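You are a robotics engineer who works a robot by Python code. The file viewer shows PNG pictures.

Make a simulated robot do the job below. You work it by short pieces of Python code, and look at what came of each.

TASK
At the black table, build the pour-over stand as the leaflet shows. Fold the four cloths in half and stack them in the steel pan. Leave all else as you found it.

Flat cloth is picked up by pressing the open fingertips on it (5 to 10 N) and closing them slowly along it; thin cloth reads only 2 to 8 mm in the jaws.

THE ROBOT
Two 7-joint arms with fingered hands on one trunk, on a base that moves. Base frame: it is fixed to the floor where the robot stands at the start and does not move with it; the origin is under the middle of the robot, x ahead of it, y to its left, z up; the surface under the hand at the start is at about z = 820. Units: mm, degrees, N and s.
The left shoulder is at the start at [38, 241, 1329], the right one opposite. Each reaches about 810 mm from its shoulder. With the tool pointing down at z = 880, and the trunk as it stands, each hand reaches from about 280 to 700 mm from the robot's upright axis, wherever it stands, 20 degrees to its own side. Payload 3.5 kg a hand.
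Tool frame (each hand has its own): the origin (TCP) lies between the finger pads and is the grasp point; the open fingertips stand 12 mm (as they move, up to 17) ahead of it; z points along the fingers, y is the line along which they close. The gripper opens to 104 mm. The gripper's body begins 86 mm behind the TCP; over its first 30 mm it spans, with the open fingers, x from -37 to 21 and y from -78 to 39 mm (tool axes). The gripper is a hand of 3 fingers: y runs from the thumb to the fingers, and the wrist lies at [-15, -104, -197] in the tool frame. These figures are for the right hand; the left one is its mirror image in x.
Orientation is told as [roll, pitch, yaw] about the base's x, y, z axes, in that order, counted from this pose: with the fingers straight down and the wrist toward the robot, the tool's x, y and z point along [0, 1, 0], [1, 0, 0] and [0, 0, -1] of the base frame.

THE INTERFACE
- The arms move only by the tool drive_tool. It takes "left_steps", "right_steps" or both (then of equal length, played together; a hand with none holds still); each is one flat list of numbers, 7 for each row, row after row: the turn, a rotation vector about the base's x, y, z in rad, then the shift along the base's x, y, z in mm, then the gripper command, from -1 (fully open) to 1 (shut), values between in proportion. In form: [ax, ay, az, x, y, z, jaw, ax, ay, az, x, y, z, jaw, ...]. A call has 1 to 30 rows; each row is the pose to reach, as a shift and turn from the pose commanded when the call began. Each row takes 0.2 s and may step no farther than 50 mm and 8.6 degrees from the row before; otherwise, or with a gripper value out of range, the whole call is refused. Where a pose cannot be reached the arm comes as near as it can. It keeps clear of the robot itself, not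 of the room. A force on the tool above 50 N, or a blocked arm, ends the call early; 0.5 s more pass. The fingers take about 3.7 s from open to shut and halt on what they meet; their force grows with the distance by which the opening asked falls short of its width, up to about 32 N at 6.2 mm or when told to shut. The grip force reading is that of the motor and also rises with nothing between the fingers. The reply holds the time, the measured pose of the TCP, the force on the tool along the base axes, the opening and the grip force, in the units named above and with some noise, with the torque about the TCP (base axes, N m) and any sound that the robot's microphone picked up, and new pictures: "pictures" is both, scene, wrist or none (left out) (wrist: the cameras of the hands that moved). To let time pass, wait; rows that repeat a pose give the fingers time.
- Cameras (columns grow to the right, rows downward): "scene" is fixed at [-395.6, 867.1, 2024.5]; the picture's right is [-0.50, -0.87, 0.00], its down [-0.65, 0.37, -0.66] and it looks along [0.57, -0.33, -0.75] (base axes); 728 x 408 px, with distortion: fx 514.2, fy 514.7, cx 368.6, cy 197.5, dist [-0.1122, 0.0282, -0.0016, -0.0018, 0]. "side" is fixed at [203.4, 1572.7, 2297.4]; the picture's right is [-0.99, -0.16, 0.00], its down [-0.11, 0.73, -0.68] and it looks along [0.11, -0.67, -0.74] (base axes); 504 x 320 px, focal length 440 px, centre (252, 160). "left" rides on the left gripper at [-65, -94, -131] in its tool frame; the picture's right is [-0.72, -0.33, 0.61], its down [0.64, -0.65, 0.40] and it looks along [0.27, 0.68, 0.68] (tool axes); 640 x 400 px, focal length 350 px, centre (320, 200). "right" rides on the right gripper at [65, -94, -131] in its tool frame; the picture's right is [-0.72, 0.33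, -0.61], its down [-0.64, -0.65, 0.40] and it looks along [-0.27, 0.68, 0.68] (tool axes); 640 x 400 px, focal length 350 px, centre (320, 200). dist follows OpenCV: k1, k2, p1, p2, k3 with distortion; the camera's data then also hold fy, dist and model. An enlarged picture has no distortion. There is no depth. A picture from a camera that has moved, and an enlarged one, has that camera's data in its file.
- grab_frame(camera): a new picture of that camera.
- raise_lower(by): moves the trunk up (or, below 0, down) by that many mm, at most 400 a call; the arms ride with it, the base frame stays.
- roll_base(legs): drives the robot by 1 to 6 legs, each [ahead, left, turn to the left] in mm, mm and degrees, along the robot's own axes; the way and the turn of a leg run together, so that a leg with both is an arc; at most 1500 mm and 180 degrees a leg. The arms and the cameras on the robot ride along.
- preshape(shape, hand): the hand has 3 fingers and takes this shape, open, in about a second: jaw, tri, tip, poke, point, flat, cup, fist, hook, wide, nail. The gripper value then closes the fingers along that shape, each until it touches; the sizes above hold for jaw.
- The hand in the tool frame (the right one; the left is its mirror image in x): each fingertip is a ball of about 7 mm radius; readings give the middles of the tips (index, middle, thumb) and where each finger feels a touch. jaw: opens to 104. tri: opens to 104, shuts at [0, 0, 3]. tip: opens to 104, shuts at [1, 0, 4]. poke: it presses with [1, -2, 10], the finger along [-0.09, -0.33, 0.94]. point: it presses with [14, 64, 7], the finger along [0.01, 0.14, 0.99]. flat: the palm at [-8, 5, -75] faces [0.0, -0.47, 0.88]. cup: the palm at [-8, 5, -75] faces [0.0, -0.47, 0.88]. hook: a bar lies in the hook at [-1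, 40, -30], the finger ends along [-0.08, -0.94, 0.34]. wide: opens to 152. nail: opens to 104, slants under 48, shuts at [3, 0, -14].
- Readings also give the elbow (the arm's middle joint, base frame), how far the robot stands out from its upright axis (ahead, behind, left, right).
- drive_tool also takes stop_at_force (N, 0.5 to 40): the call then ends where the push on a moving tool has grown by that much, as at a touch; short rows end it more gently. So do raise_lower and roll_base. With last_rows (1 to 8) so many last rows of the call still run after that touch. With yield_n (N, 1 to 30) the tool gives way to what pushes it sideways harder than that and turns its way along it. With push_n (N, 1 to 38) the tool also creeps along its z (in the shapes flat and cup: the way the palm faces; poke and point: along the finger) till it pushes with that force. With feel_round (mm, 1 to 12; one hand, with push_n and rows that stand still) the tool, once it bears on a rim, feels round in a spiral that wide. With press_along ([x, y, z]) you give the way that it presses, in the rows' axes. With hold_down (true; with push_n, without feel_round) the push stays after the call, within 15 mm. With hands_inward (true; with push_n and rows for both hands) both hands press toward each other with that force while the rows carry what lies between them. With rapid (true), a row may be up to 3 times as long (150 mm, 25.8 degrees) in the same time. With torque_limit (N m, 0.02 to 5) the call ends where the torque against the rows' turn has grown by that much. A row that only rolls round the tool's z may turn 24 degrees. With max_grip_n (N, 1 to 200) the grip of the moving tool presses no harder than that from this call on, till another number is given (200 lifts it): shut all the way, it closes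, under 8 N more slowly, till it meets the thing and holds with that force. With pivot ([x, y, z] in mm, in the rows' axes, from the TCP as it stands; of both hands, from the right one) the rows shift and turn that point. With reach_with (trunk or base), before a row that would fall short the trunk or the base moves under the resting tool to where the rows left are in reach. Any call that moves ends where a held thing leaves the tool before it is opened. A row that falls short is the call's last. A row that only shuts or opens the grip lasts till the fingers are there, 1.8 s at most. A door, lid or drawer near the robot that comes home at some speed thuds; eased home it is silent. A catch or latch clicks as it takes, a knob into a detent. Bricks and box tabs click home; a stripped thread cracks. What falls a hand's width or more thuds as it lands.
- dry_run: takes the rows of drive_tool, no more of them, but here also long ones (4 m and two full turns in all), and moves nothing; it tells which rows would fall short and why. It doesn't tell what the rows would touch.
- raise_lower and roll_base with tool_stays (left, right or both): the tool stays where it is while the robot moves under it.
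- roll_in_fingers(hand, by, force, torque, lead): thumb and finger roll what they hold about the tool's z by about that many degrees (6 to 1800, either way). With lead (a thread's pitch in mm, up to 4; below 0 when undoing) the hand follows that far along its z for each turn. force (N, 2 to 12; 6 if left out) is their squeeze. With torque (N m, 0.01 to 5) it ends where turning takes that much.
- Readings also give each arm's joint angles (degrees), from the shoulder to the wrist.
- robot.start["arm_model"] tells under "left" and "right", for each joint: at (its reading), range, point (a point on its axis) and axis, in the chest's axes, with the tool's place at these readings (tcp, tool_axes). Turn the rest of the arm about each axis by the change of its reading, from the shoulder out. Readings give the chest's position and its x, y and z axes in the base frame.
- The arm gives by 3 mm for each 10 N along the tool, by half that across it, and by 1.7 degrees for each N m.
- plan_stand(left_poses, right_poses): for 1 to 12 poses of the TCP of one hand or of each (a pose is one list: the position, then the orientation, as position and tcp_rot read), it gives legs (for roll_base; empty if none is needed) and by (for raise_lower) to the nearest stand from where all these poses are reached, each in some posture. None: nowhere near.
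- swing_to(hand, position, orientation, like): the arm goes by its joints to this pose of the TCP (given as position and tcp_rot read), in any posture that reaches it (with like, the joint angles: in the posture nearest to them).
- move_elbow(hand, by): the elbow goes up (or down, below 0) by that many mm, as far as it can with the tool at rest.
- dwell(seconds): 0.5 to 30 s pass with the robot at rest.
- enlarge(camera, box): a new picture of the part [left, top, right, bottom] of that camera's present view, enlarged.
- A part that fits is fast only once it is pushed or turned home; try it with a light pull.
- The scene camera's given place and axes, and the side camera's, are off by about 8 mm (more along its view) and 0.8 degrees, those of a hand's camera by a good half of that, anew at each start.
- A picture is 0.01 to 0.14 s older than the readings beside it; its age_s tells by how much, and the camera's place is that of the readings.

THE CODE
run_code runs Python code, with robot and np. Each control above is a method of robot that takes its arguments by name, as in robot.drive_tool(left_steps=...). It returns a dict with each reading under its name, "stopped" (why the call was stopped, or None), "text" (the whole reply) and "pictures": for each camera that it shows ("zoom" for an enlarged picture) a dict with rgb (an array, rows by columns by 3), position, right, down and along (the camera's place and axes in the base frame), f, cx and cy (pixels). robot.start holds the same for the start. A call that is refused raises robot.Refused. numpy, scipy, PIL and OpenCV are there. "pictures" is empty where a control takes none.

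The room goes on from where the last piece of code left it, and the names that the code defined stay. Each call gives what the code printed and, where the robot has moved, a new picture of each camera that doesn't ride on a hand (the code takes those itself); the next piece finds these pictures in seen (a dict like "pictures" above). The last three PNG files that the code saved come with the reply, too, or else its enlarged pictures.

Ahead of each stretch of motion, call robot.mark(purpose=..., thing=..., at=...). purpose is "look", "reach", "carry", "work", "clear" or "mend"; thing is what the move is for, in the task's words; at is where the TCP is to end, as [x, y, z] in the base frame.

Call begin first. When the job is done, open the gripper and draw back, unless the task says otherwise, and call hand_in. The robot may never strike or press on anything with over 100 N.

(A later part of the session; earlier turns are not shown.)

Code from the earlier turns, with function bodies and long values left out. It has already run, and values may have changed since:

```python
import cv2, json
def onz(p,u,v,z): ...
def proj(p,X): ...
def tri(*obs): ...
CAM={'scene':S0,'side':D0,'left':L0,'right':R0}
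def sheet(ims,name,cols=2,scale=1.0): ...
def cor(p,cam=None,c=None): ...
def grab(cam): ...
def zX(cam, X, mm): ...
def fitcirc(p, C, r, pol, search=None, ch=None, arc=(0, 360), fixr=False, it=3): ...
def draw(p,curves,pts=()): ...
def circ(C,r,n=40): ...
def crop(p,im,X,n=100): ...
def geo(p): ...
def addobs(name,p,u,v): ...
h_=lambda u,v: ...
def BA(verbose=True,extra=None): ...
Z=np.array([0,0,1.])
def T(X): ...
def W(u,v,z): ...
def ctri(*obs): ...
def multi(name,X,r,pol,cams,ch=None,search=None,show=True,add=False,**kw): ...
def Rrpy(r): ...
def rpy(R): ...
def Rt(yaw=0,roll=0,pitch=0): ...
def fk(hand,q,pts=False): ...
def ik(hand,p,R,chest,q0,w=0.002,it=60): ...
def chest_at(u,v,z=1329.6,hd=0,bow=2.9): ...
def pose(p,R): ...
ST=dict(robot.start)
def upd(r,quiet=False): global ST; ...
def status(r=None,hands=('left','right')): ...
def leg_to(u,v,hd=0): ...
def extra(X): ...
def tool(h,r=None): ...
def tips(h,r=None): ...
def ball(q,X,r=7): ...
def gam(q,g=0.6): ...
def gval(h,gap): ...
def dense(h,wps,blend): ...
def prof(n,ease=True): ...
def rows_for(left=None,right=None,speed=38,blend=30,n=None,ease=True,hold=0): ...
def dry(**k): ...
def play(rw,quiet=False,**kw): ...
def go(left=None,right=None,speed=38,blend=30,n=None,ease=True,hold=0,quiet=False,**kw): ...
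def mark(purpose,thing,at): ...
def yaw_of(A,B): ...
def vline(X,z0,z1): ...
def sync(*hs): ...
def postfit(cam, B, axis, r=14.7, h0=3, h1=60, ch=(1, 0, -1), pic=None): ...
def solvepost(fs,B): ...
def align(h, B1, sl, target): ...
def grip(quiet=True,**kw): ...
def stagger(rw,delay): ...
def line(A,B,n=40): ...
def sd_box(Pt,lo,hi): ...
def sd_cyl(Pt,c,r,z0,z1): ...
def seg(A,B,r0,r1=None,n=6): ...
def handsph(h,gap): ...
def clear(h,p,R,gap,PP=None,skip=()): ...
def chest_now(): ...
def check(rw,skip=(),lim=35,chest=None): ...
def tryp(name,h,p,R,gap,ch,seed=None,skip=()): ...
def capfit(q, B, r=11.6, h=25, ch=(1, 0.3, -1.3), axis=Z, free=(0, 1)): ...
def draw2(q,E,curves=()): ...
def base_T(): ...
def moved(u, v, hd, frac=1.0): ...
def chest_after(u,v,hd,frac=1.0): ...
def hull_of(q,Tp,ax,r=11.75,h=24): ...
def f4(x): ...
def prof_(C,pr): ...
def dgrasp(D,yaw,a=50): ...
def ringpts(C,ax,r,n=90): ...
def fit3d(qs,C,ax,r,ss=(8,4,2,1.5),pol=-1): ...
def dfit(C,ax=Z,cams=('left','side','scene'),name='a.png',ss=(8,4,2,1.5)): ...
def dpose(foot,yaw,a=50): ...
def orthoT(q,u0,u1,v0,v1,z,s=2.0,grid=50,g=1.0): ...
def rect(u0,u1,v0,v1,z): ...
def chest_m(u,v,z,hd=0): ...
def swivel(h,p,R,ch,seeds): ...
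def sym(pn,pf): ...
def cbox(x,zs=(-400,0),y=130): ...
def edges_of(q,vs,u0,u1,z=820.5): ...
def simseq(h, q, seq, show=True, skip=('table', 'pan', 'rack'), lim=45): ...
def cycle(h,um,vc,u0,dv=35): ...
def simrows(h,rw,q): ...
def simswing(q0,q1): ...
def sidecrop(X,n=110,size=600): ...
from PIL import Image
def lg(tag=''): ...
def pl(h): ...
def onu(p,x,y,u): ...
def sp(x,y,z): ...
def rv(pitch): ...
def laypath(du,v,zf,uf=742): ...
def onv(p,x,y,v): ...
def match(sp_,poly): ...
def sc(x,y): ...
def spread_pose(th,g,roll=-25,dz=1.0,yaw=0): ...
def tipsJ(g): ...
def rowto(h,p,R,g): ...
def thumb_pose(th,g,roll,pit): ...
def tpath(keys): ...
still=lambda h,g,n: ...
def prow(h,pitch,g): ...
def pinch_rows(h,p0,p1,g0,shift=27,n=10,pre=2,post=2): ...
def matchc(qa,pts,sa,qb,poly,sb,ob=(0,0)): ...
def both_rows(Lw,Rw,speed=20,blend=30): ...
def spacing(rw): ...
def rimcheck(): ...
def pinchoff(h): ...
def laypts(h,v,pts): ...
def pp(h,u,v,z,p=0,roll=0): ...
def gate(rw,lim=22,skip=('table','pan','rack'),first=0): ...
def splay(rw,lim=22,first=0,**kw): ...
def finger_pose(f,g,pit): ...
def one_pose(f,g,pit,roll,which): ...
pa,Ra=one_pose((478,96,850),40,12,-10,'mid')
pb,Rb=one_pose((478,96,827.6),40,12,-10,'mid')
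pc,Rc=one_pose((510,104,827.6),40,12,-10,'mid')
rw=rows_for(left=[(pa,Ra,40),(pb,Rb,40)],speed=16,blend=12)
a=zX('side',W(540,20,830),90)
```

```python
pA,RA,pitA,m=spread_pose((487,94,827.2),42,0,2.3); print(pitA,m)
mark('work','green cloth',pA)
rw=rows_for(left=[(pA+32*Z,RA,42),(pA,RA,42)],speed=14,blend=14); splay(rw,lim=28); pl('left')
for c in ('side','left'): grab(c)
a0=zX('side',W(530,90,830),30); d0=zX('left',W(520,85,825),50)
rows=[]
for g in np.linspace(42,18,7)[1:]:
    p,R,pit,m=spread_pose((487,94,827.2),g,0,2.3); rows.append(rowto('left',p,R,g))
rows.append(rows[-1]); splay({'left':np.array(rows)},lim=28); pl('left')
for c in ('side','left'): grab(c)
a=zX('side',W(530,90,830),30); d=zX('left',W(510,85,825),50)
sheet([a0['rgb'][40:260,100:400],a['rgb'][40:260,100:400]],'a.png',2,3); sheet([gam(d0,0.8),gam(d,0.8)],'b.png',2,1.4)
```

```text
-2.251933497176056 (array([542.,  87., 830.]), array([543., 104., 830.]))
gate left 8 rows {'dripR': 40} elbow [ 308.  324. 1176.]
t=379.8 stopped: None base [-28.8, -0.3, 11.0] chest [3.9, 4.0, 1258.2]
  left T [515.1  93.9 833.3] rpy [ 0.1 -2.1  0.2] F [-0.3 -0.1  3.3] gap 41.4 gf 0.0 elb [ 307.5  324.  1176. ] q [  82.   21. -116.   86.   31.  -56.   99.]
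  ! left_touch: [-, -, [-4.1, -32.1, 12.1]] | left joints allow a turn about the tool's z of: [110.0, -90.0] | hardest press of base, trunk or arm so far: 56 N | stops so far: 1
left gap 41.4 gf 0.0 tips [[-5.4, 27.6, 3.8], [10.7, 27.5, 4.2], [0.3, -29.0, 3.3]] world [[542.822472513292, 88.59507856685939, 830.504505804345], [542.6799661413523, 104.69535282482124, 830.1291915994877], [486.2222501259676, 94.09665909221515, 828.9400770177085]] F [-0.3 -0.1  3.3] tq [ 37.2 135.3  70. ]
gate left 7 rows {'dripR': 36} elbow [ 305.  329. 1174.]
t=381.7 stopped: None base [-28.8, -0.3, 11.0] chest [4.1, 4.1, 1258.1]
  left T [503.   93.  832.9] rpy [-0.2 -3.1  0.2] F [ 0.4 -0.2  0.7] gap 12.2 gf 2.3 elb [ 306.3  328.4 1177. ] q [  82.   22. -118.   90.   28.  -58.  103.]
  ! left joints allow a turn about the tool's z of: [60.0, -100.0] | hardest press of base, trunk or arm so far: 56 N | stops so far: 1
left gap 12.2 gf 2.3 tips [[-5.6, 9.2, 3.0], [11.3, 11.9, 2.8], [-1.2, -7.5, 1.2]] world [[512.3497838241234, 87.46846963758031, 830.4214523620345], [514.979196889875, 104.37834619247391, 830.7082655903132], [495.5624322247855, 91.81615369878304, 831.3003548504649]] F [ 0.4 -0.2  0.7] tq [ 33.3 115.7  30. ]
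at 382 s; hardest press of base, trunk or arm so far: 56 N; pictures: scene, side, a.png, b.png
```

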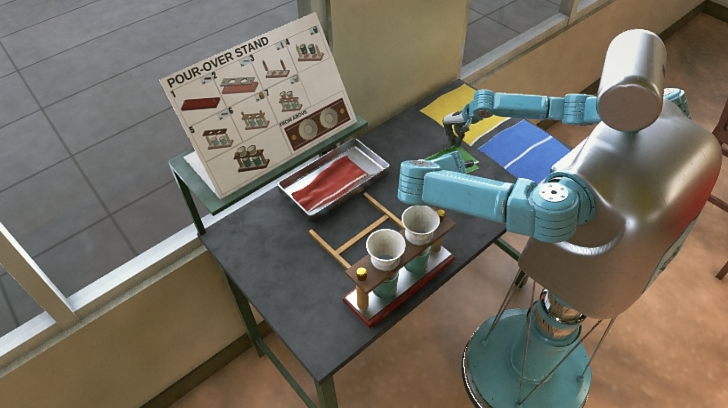

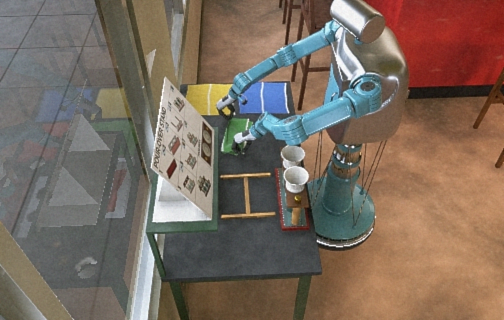

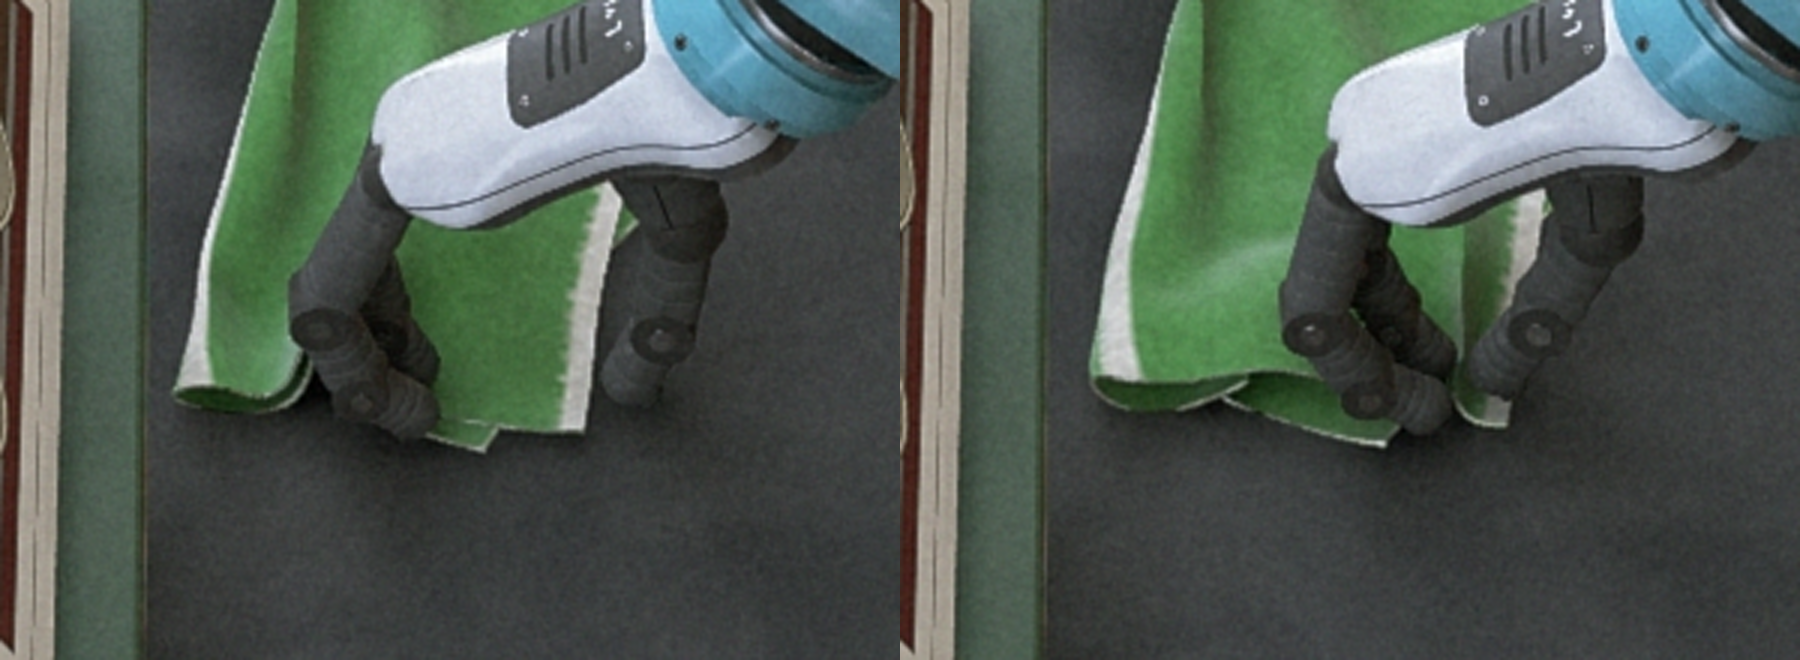

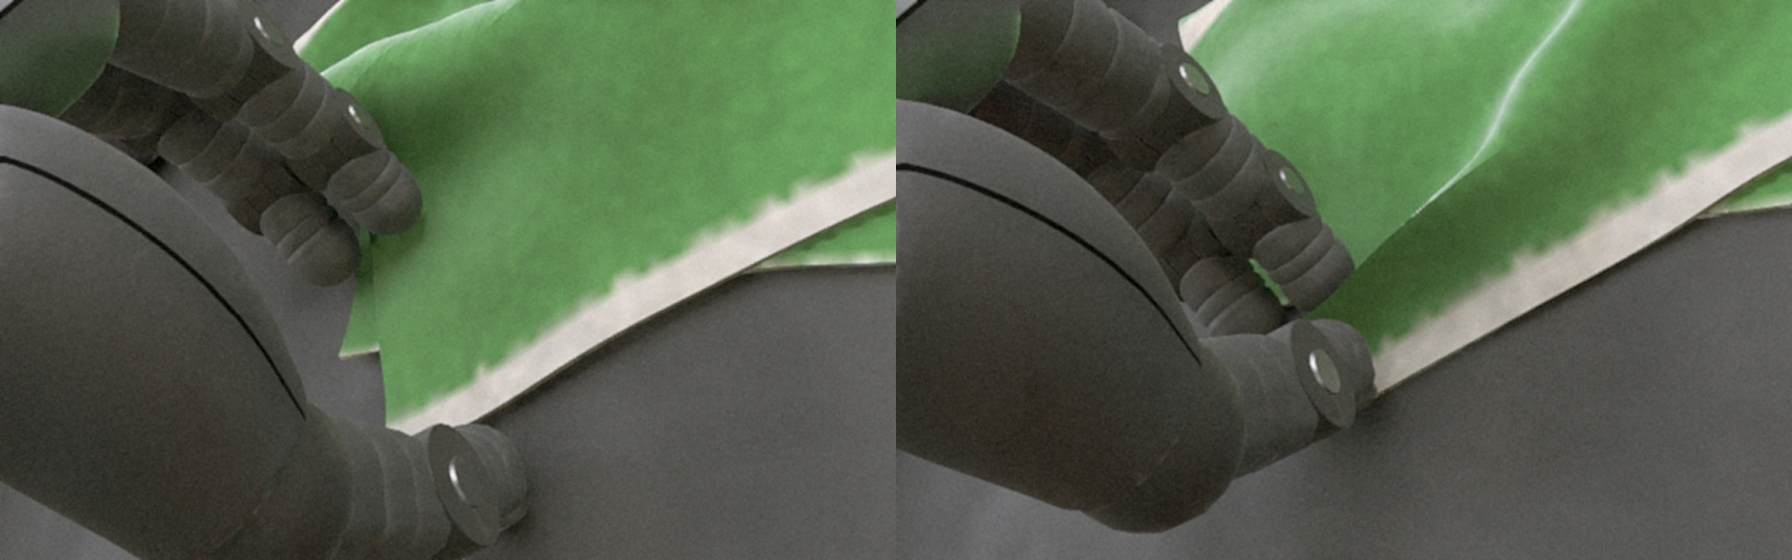

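```python
import inspect
for c in ('scene','side','left','right'): grab(c)
status(); pl('left'); pl('right')
a=zX('scene',W(520,0,825),190); b=zX('side',W(520,0,825),190)
sheet([a,b],'a.png',2,1.2)
sheet([CAM['left'],CAM['right']],'b.png',2,1.2)
sheet([orthoT(a,400,680,-200,180,822,2.2),orthoT(b,400,680,-200,180,822,2.2)],'c.png',2,1.0)
```

```text
t=381.7 stopped: None base [-28.8, -0.3, 11.0] chest [4.1, 4.1, 1258.1]
  left T [503.   93.  832.9] rpy [-0.2 -3.1  0.2] F [ 0.4 -0.2  0.7] gap 12.2 gf 2.3 elb [ 306.3  328.4 1177. ] q [  82.   22. -118.   90.   28.  -58.  103.]
  right T [ 572.3 -124.8  839.9] rpy [ 0.   5.8 -0.2] F [ 0.4 -0.1 -0.4] gap 0.0 gf 21.9 elb [ 261.3 -300.  1080. ] q [ 56.  16. -61.  65.  28. -64.  46.]
  ! left joints allow a turn about the tool's z of: [60.0, -100.0] | hardest press of base, trunk or arm so far: 56 N | stops so far: 1
left gap 12.2 gf 2.3 tips [[-5.6, 9.2, 3.0], [11.3, 11.9, 2.8], [-1.2, -7.5, 1.2]] world [[512.3497838241234, 87.46846963758031, 830.4214523620345], [514.979196889875, 104.37834619247391, 830.7082655903132], [495.5624322247855, 91.81615369878304, 831.3003548504649]] F [ 0.4 -0.2  0.7] tq [ 33.3 115.7  30. ]
right gap 0.0 gf 21.9 tips [[5.4, -6.0, 0.7], [-10.9, -6.3, 1.1], [-0.8, -18.6, 1.4]] world [[566.3262174940102, -119.34687548152576, 839.8099212869175], [565.930435209034, -135.64559324089876, 839.4422858925409], [553.6984159174707, -125.50283373228574, 840.3868141352425]] F [ 0.4 -0.1 -0.4] tq [37.3 33.3 10. ]
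at 382 s; hardest press of base, trunk or arm so far: 56 N; pictures: a.png, b.png, c.png
```

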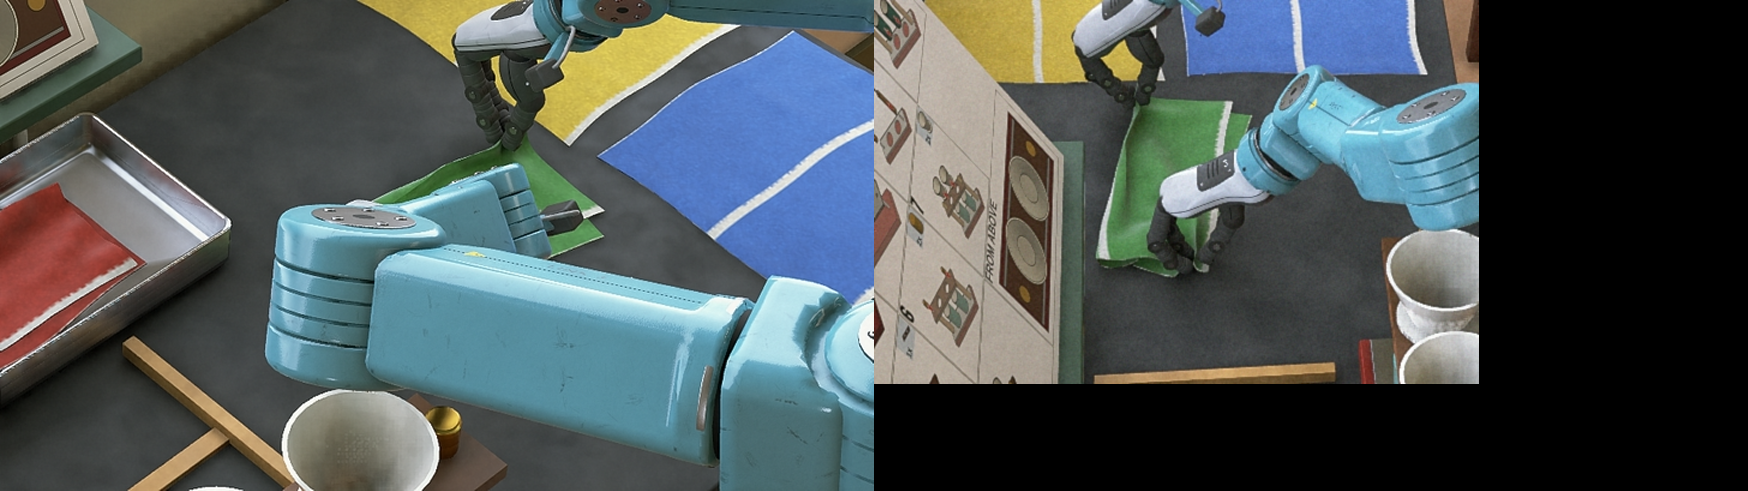

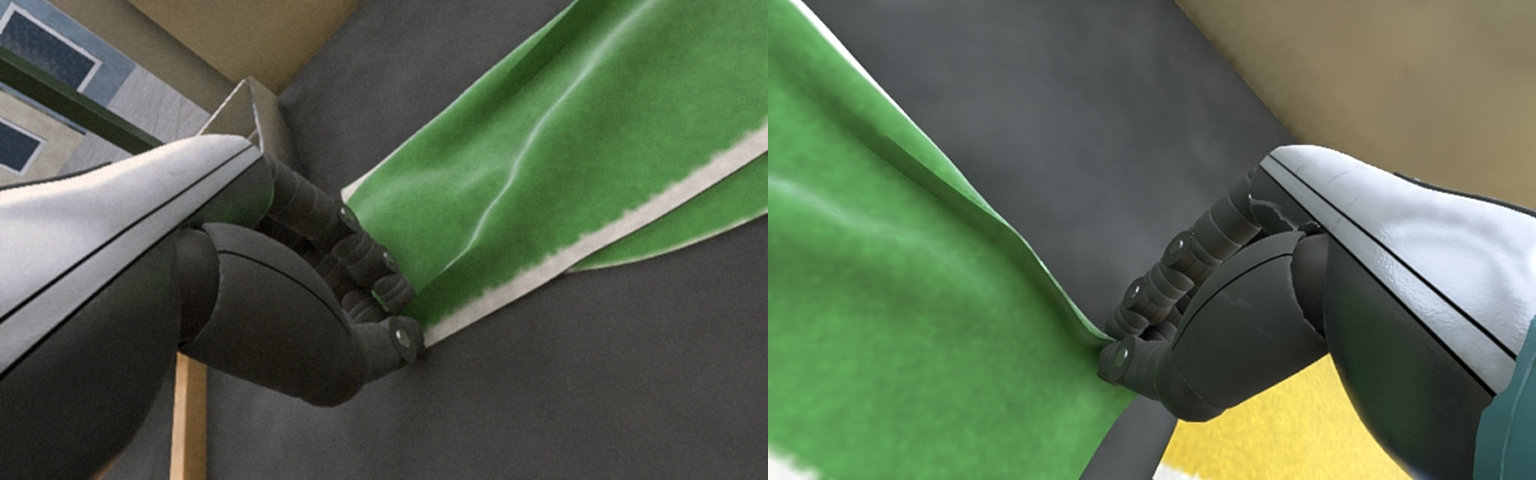

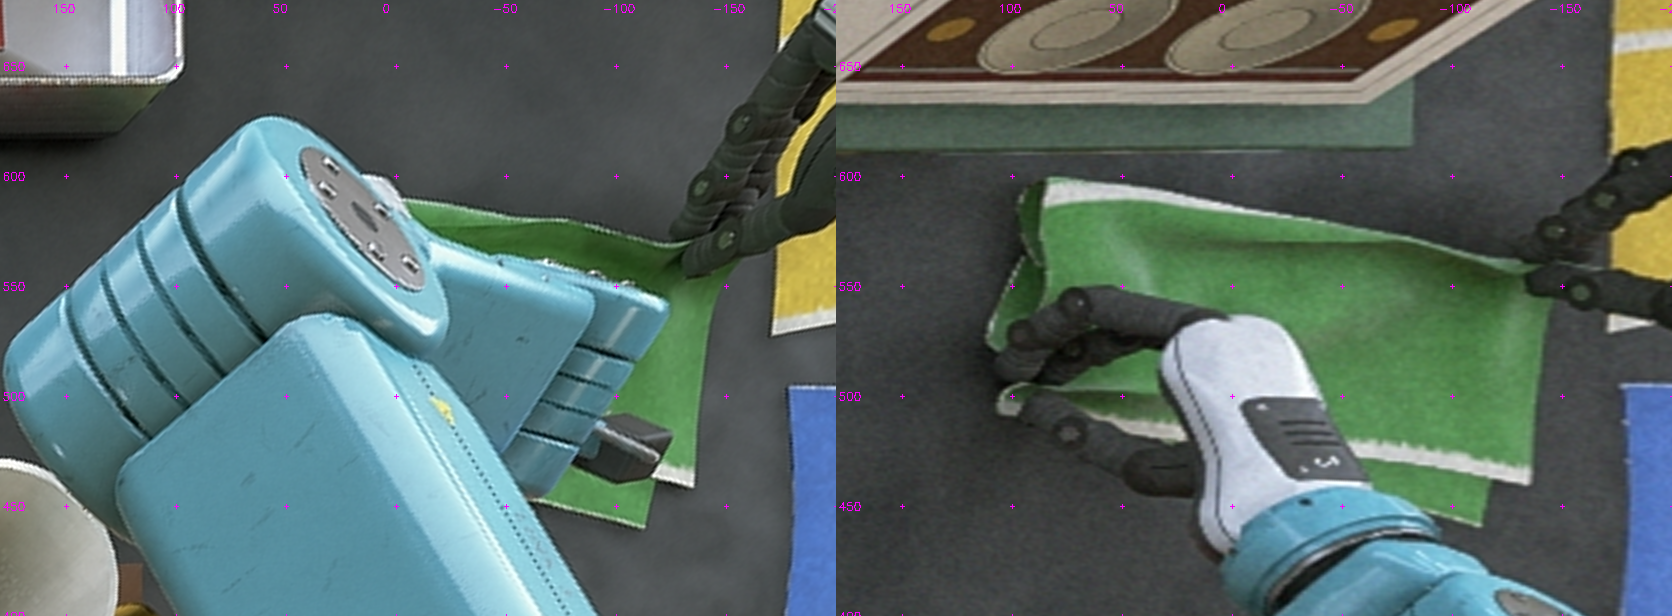

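```python
sync()
mark('mend','green cloth',W(560,90,885))
grip(left=0,max_grip_n=22)
pl('left'); print(pinchoff('left'))
o=pinchoff('left'); p,R=tool('left',ST); print('pinch pt',T(p+R@o))
for c in ('side','left','right'): grab(c)
b=zX('side',W(540,70,825),90)
l=zX('left',W(515,85,828),70)
sheet([b,l],'a.png',2,1.3)
```

```text
cmd offset left [-0.8 -1.   0.2]
grip {'left': (6.5, 22.4, None)} t 382.7
left gap 6.5 gf 22.4 tips [[-5.0, 8.4, 2.8], [9.7, 7.9, 1.4], [0.3, -6.3, 0.7]] world [[511.47937632698284, 87.77215026203636, 830.6758041029617], [510.855847202447, 102.47486066770938, 831.9954700295391], [496.6698871249203, 93.02778559528167, 831.9592864043341]] F [ 0.2 -0.5  1.3] tq [-2.  92.2 30. ]
[1.3 0.9 1.4]
pinch pt [503.9  94.1 831.6]
at 383 s; hardest press of base, trunk or arm so far: 56 N; pictures: scene, side, a.png
```

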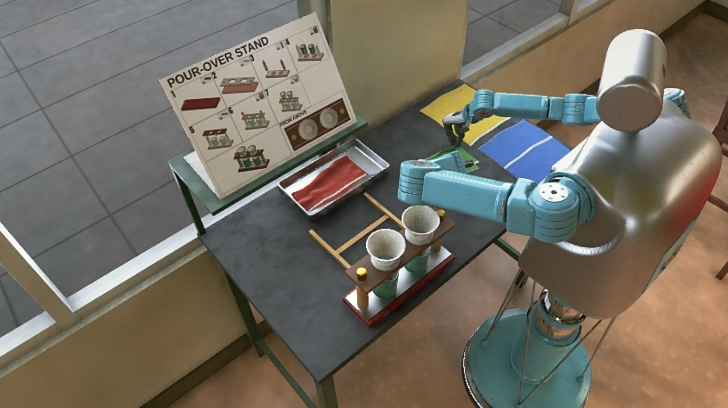

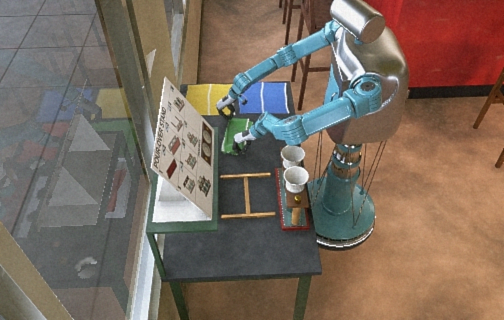

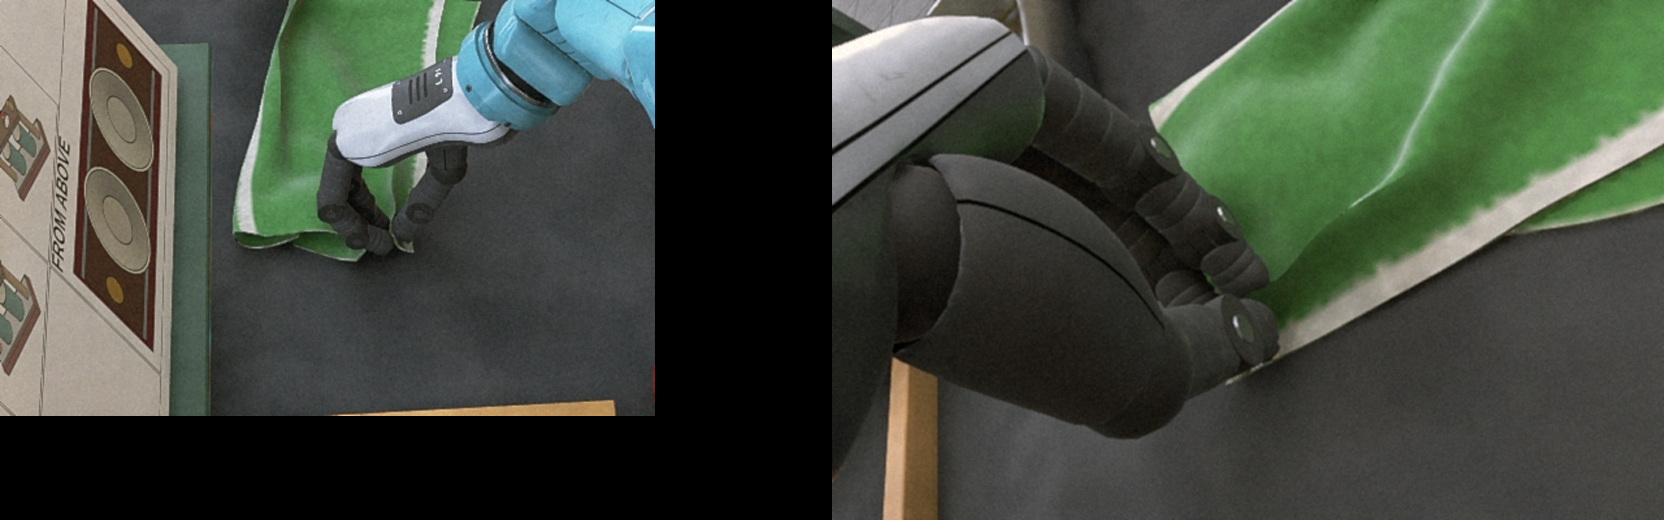

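```python
rw=rows_for(left=[pp('left',510,93,855,-2),pp('left',545,88,885,0)],speed=14,blend=20)
splay(rw,lim=25)
pl('left')
for c in ('side','left','right','scene'): grab(c)
b=zX('side',W(540,20,845),140)
sheet([b,CAM['right'],CAM['left'],zX('scene',W(540,20,845),150)],'a.png',2,1.2)
```

```text
gate left 7 rows {'dripR': 43} elbow [ 317.  318. 1214.]
t=384.5 stopped: None base [-28.8, -0.3, 11.0] chest [4.2, 4.2, 1257.2]
  left T [544.6  88.7 886.1] rpy [ 0.4 -0.4  0.1] F [-0.1  0.   0.2] gap 0.7 gf 22.2 elb [ 317.5  318.  1213. ] q [  89.   20. -115.   84.   44.  -55.   90.]
  ! left joints allow a turn about the tool's z of: [40.0, -80.0] | hardest press of base, trunk or arm so far: 56 N | stops so far: 1
left gap 0.7 gf 22.2 tips [[-7.0, 6.4, 4.2], [12.1, 5.3, 2.0], [1.3, -2.9, 1.6]] world [[551.0800240248594, 81.74041072419061, 881.8960171343005], [549.9304550838461, 100.82260918656975, 884.2215693466218], [541.7472552996402, 90.00578102515786, 884.488907743149]] F [-0.1  0.   0.2] tq [-37.3  17.6  30. ]
at 384 s; hardest press of base, trunk or arm so far: 56 N; pictures: scene, side, a.png
```

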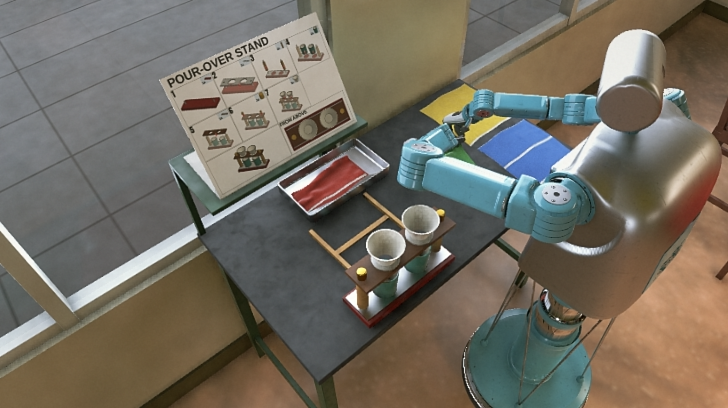

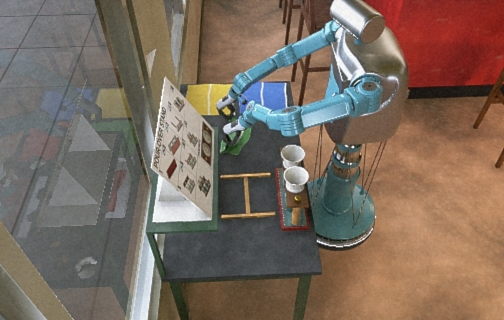

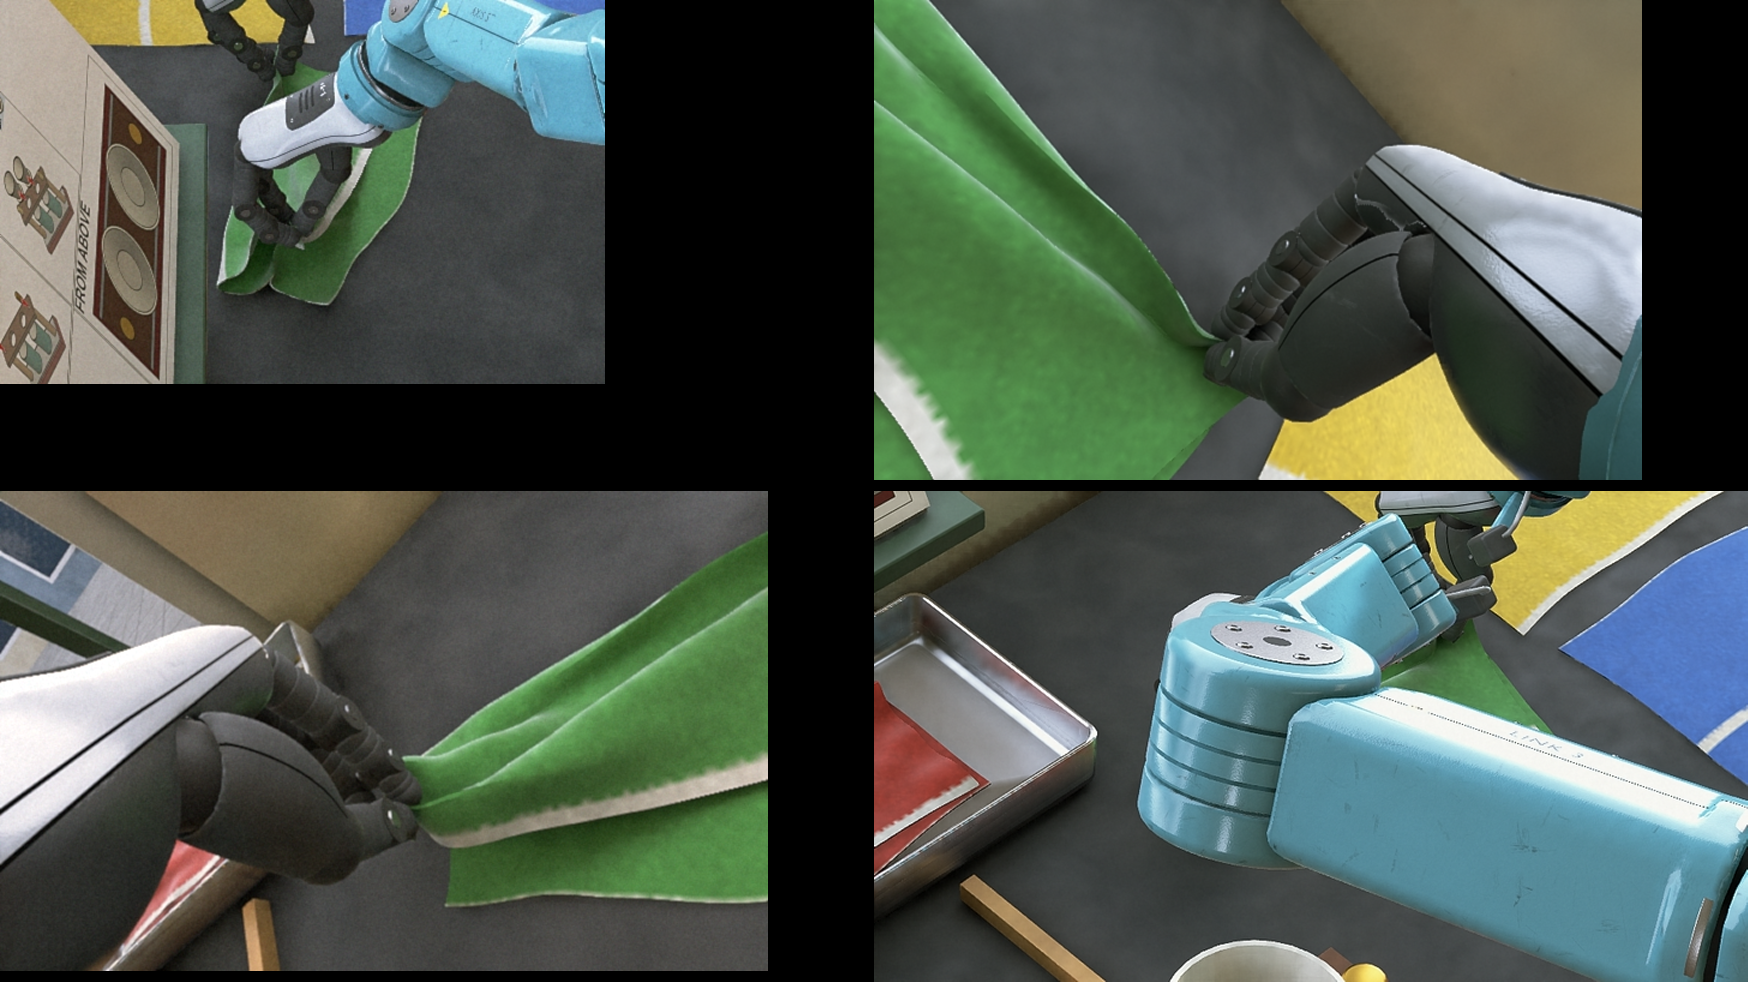

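```python
b=zX('side',W(560,90,850),70)
print(b['rgb'].shape)
im=cv2.resize(gam(b,0.8),None,fx=2.5,fy=2.5,interpolation=cv2.INTER_CUBIC)
for u in range(500,641,20):
    for z in (820,840,860,880,900):
        x,y=proj(b,W(u,92,z))*2.5+0.75
        cv2.drawMarker(im,(int(x),int(y)),(255,0,255),cv2.MARKER_CROSS,7,1)
        if z==820: cv2.putText(im,str(u),(int(x)-12,int(y)+16),0,0.45,(255,0,255),1)
Image.fromarray(im).save('a.png')
```

```text
(320, 504, 3)
at 384 s; hardest press of base, trunk or arm so far: 56 N; pictures: a.png
```

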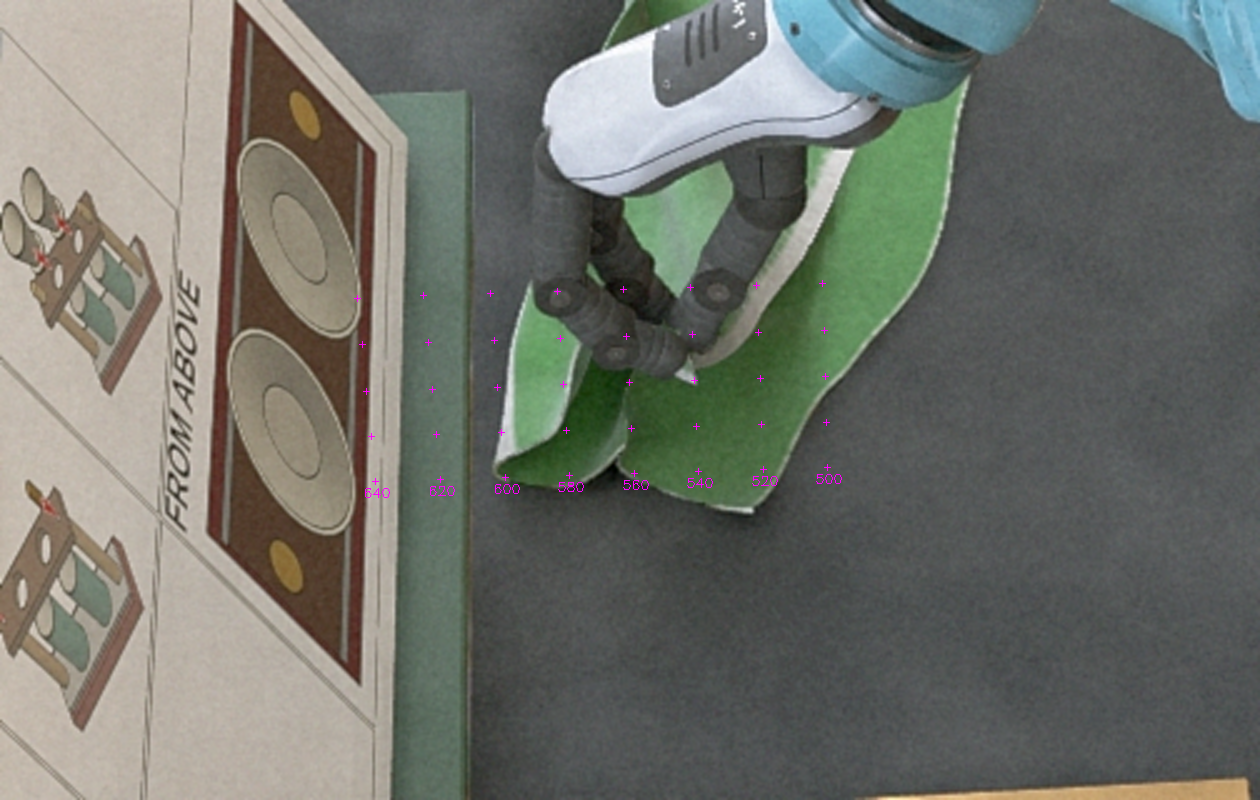

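```python
rw=rows_for(left=[pp('left',575,84,905,0),pp('left',610,80,908,0),pp('left',635,78,896,0)],speed=16,blend=20)
splay(rw,lim=25)
def lookedge(v=90,c=(570,90,850),mm=75,us=range(500,661,20),name='a.png',extra=True):
    for c_ in ('side','left','right','scene'): grab(c_)
    b=zX('side',W(*c),mm)
    im=cv2.resize(gam(b,0.8),None,fx=2,fy=2,interpolation=cv2.INTER_CUBIC)
    for u in us:
        for z in (820,840,860,880,900):
            x,y=proj(b,W(u,v,z))*2+0.5
            cv2.drawMarker(im,(int(x),int(y)),(255,0,255),cv2.MARKER_CROSS,7,1)
            if z==820: cv2.putText(im,str(u),(int(x)-12,int(y)+16),0,0.45,(255,0,255),1)
    Image.fromarray(im).save(name)
    if extra: sheet([CAM['left'],CAM['right']],'b.png',2,1.2)
    return b
b=lookedge()
```

```text
gate left 8 rows {} elbow [ 325.  253. 1201.]
t=386.7 stopped: None base [-28.8, -0.3, 11.0] chest [4.3, 4.1, 1257.2]
  left T [633.9  79.  897.6] rpy [ 0.4 -0.2  0.1] F [-0.4 -0.5  0.1] gap 0.7 gf 22.4 elb [ 323.9  253.4 1197. ] q [  86.    7. -110.   51.   60.  -46.   65.]
  ! left joints allow a turn about the tool's z of: [20.0, -30.0] | hardest press of base, trunk or arm so far: 56 N | stops so far: 1
at 387 s; hardest press of base, trunk or arm so far: 56 N; pictures: scene, side, a.png, b.png
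```

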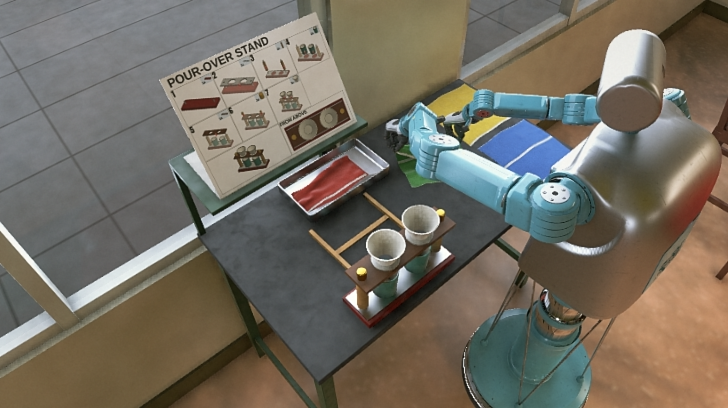

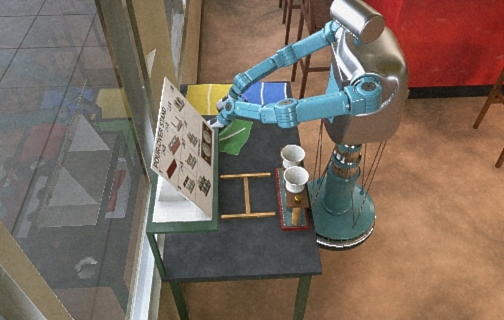

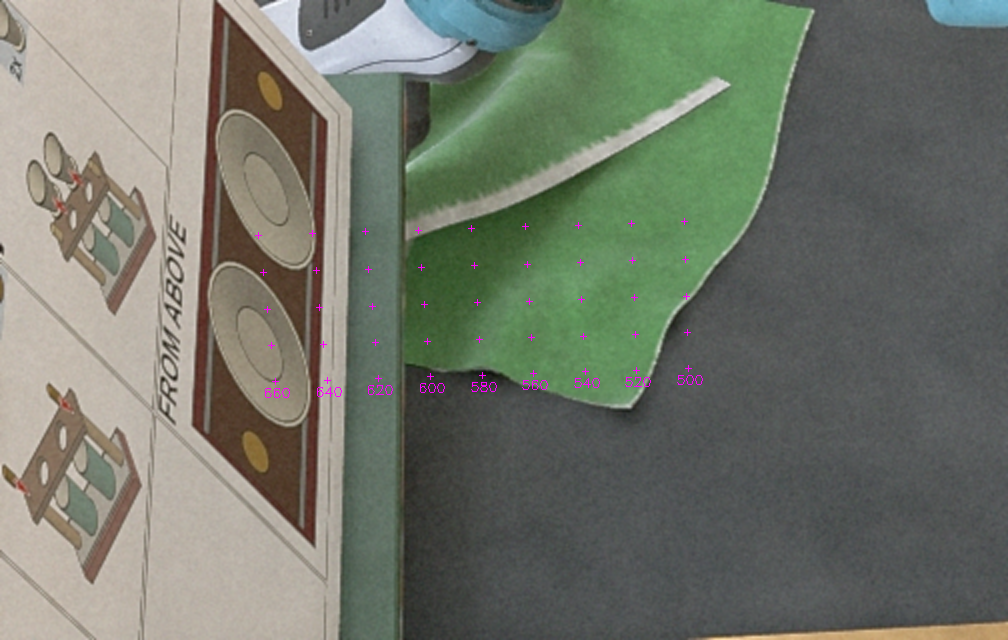

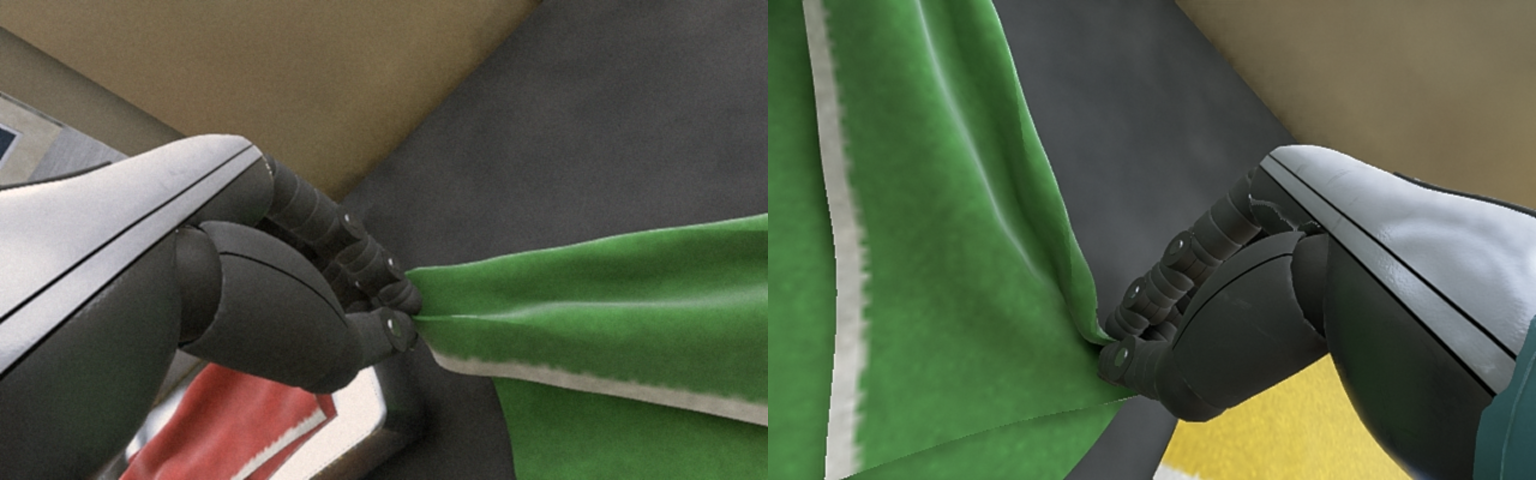

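```python
a=zX('scene',W(600,70,850),100)
im=cv2.resize(gam(a,0.8),None,fx=2,fy=2,interpolation=cv2.INTER_CUBIC)
for u in range(520,681,20):
    for z in (820,840,860,880,900):
        x,y=proj(a,W(u,90,z))*2+0.5
        cv2.drawMarker(im,(int(x),int(y)),(255,0,255),cv2.MARKER_CROSS,7,1)
        if z==820: cv2.putText(im,str(u),(int(x)-12,int(y)+16),0,0.45,(255,0,255),1)
Image.fromarray(im).save('a.png')
```

```text
at 387 s; hardest press of base, trunk or arm so far: 56 N; pictures: a.png
```

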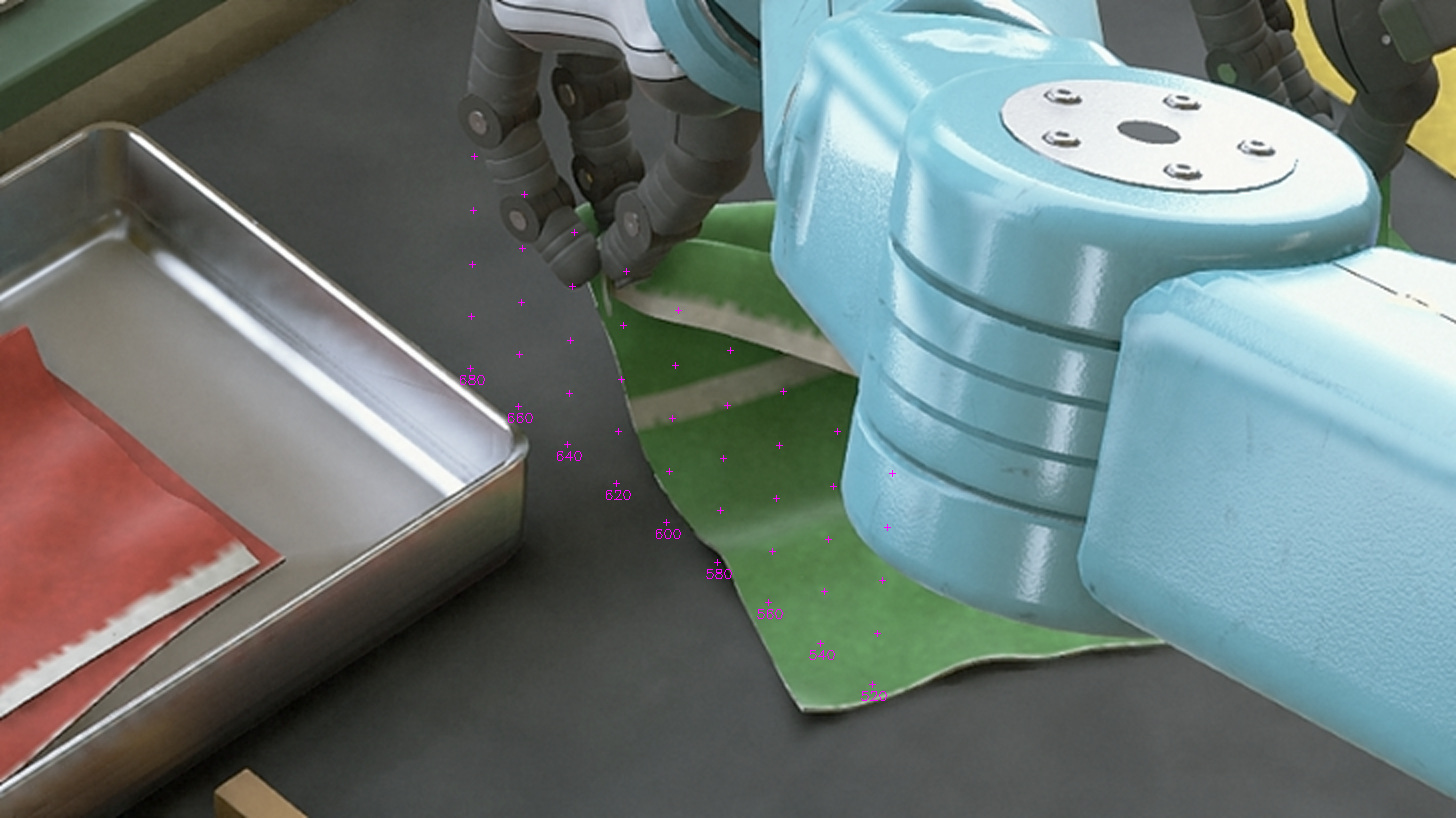

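```python
pts=[(803,711),(765,635),(722,555),(705,540),(660,480),(641,432),(630,402),(612,340),(590,290)]
P=np.array([T(onz(a,x/2,y/2,822)) for x,y in pts]); print(P.round()); print(np.cumsum(np.linalg.norm(np.diff(P,axis=0),axis=1)).round())
for v in (85,75,65):
    print(v,np.array([T(onv(a,x/2,y/2,v)) for x,y in pts[3:]]).round().tolist())
ps=[(632,407),(585,403),(530,385),(490,371),(450,370),(406,363)]
print(np.array([T(onz(b,x/2,y/2,822)) for x,y in ps]).round())
# stripe run
print(np.array([T(onz(a,x/2,y/2,822)) for x,y in [(641,432),(740,400),(840,375)]]).round())
```

```text
[[524. 112. 822.]
 [551. 100. 822.]
 [580.  89. 822.]
 [587.  88. 822.]
 [611.  82. 822.]
 [628.  73. 822.]
 [639.  67. 822.]
 [660.  54. 822.]
 [679.  45. 822.]]
[ 29.  60.  68.  93. 112. 124. 149. 170.]
85 [[590.0, 85.0, 818.0], [608.0, 85.0, 827.0], [616.0, 85.0, 839.0], [621.0, 85.0, 847.0], [629.0, 85.0, 865.0], [638.0, 85.0, 877.0]]
75 [[599.0, 75.0, 803.0], [618.0, 75.0, 813.0], [626.0, 75.0, 825.0], [631.0, 75.0, 833.0], [639.0, 75.0, 851.0], [649.0, 75.0, 863.0]]
65 [[609.0, 65.0, 789.0], [628.0, 65.0, 798.0], [636.0, 65.0, 811.0], [641.0, 65.0, 819.0], [649.0, 65.0, 837.0], [659.0, 65.0, 849.0]]
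[[522. 112. 822.]
 [540. 109. 822.]
 [561.  98. 822.]
 [577.  90. 822.]
 [592.  89. 822.]
 [609.  84. 822.]]
[[628.  73. 822.]
 [619.  44. 822.]
 [608.  16. 822.]]
at 387 s; hardest press of base, trunk or arm so far: 56 N; pictures: none, as the robot has not moved
```

```python
L=cor(CAM['left'],'left')
for s_ in [(578,207),(590,290)]:
    r_=tri((a,s_[0]/2,s_[1]/2),(L,405/1.2,270/1.2)); print(r_ if not isinstance(r_,tuple) else (T(r_[0]).round(),r_[1:]))
# epipolar display: rays from the scene picture drawn in the left picture
im=cv2.resize(gam(L,0.8),None,fx=2,fy=2,interpolation=cv2.INTER_CUBIC)
for (x,y),col in [((578,207),(255,0,255)),((590,290),(255,255,0)),((630,402),(0,255,255)),((770,203),(255,0,0))]:
    for z in range(820,901,10):
        X=onz(a,x/2,y/2,z); q=proj(L,X)*2
        cv2.drawMarker(im,(int(q[0]),int(q[1])),col,cv2.MARKER_CROSS,7,1)
        if z%20==0: cv2.putText(im,str(z),(int(q[0])+3,int(q[1])-3),0,0.4,col,1)
Image.fromarray(im).save('a.png')
```

```text
(array([660.,  70., 883.]), ([0.3, 0.3],))
(array([658.,  74., 869.]), ([11.0, 11.0],))
at 387 s; hardest press of base, trunk or arm so far: 56 N; pictures: a.png
```

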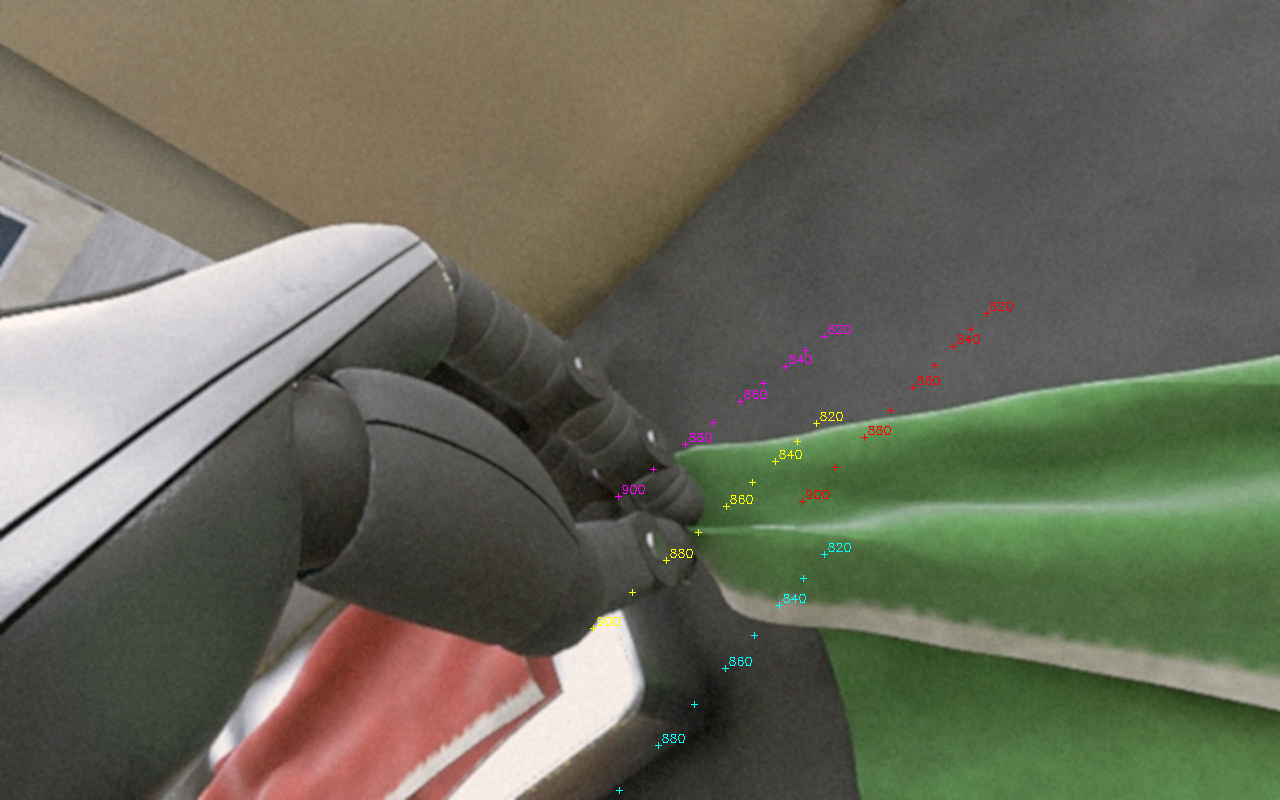

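```python
rw=rows_for(left=[pp('left',630,78,876,0),pp('left',605,80,866,0),pp('left',582,83,851,0),pp('left',566,85,839,0)],speed=12,blend=20)
splay(rw,lim=25)
b=lookedge(v=85,c=(570,60,835),mm=100)
a=zX('scene',W(560,20,830),140); sheet([a],'c.png',1,1.6)
```

```text
gate left 10 rows {} elbow [ 315.  295. 1179.]
t=389.8 stopped: None base [-28.8, -0.3, 11.0] chest [4.2, 4.0, 1257.7]
  left T [565.   84.5 841.2] rpy [ 0.4 -0.2  0.1] F [0.2 0.1 1.3] gap 0.7 gf 21.6 elb [ 316.1  290.7 1182. ] q [  83.   14. -116.   71.   43.  -49.   88.]
  ! left joints allow a turn about the tool's z of: [30.0, -60.0] | hardest press of base, trunk or arm so far: 56 N | stops so far: 1
at 390 s; hardest press of base, trunk or arm so far: 56 N; pictures: scene, side, a.png, b.png, c.png
```

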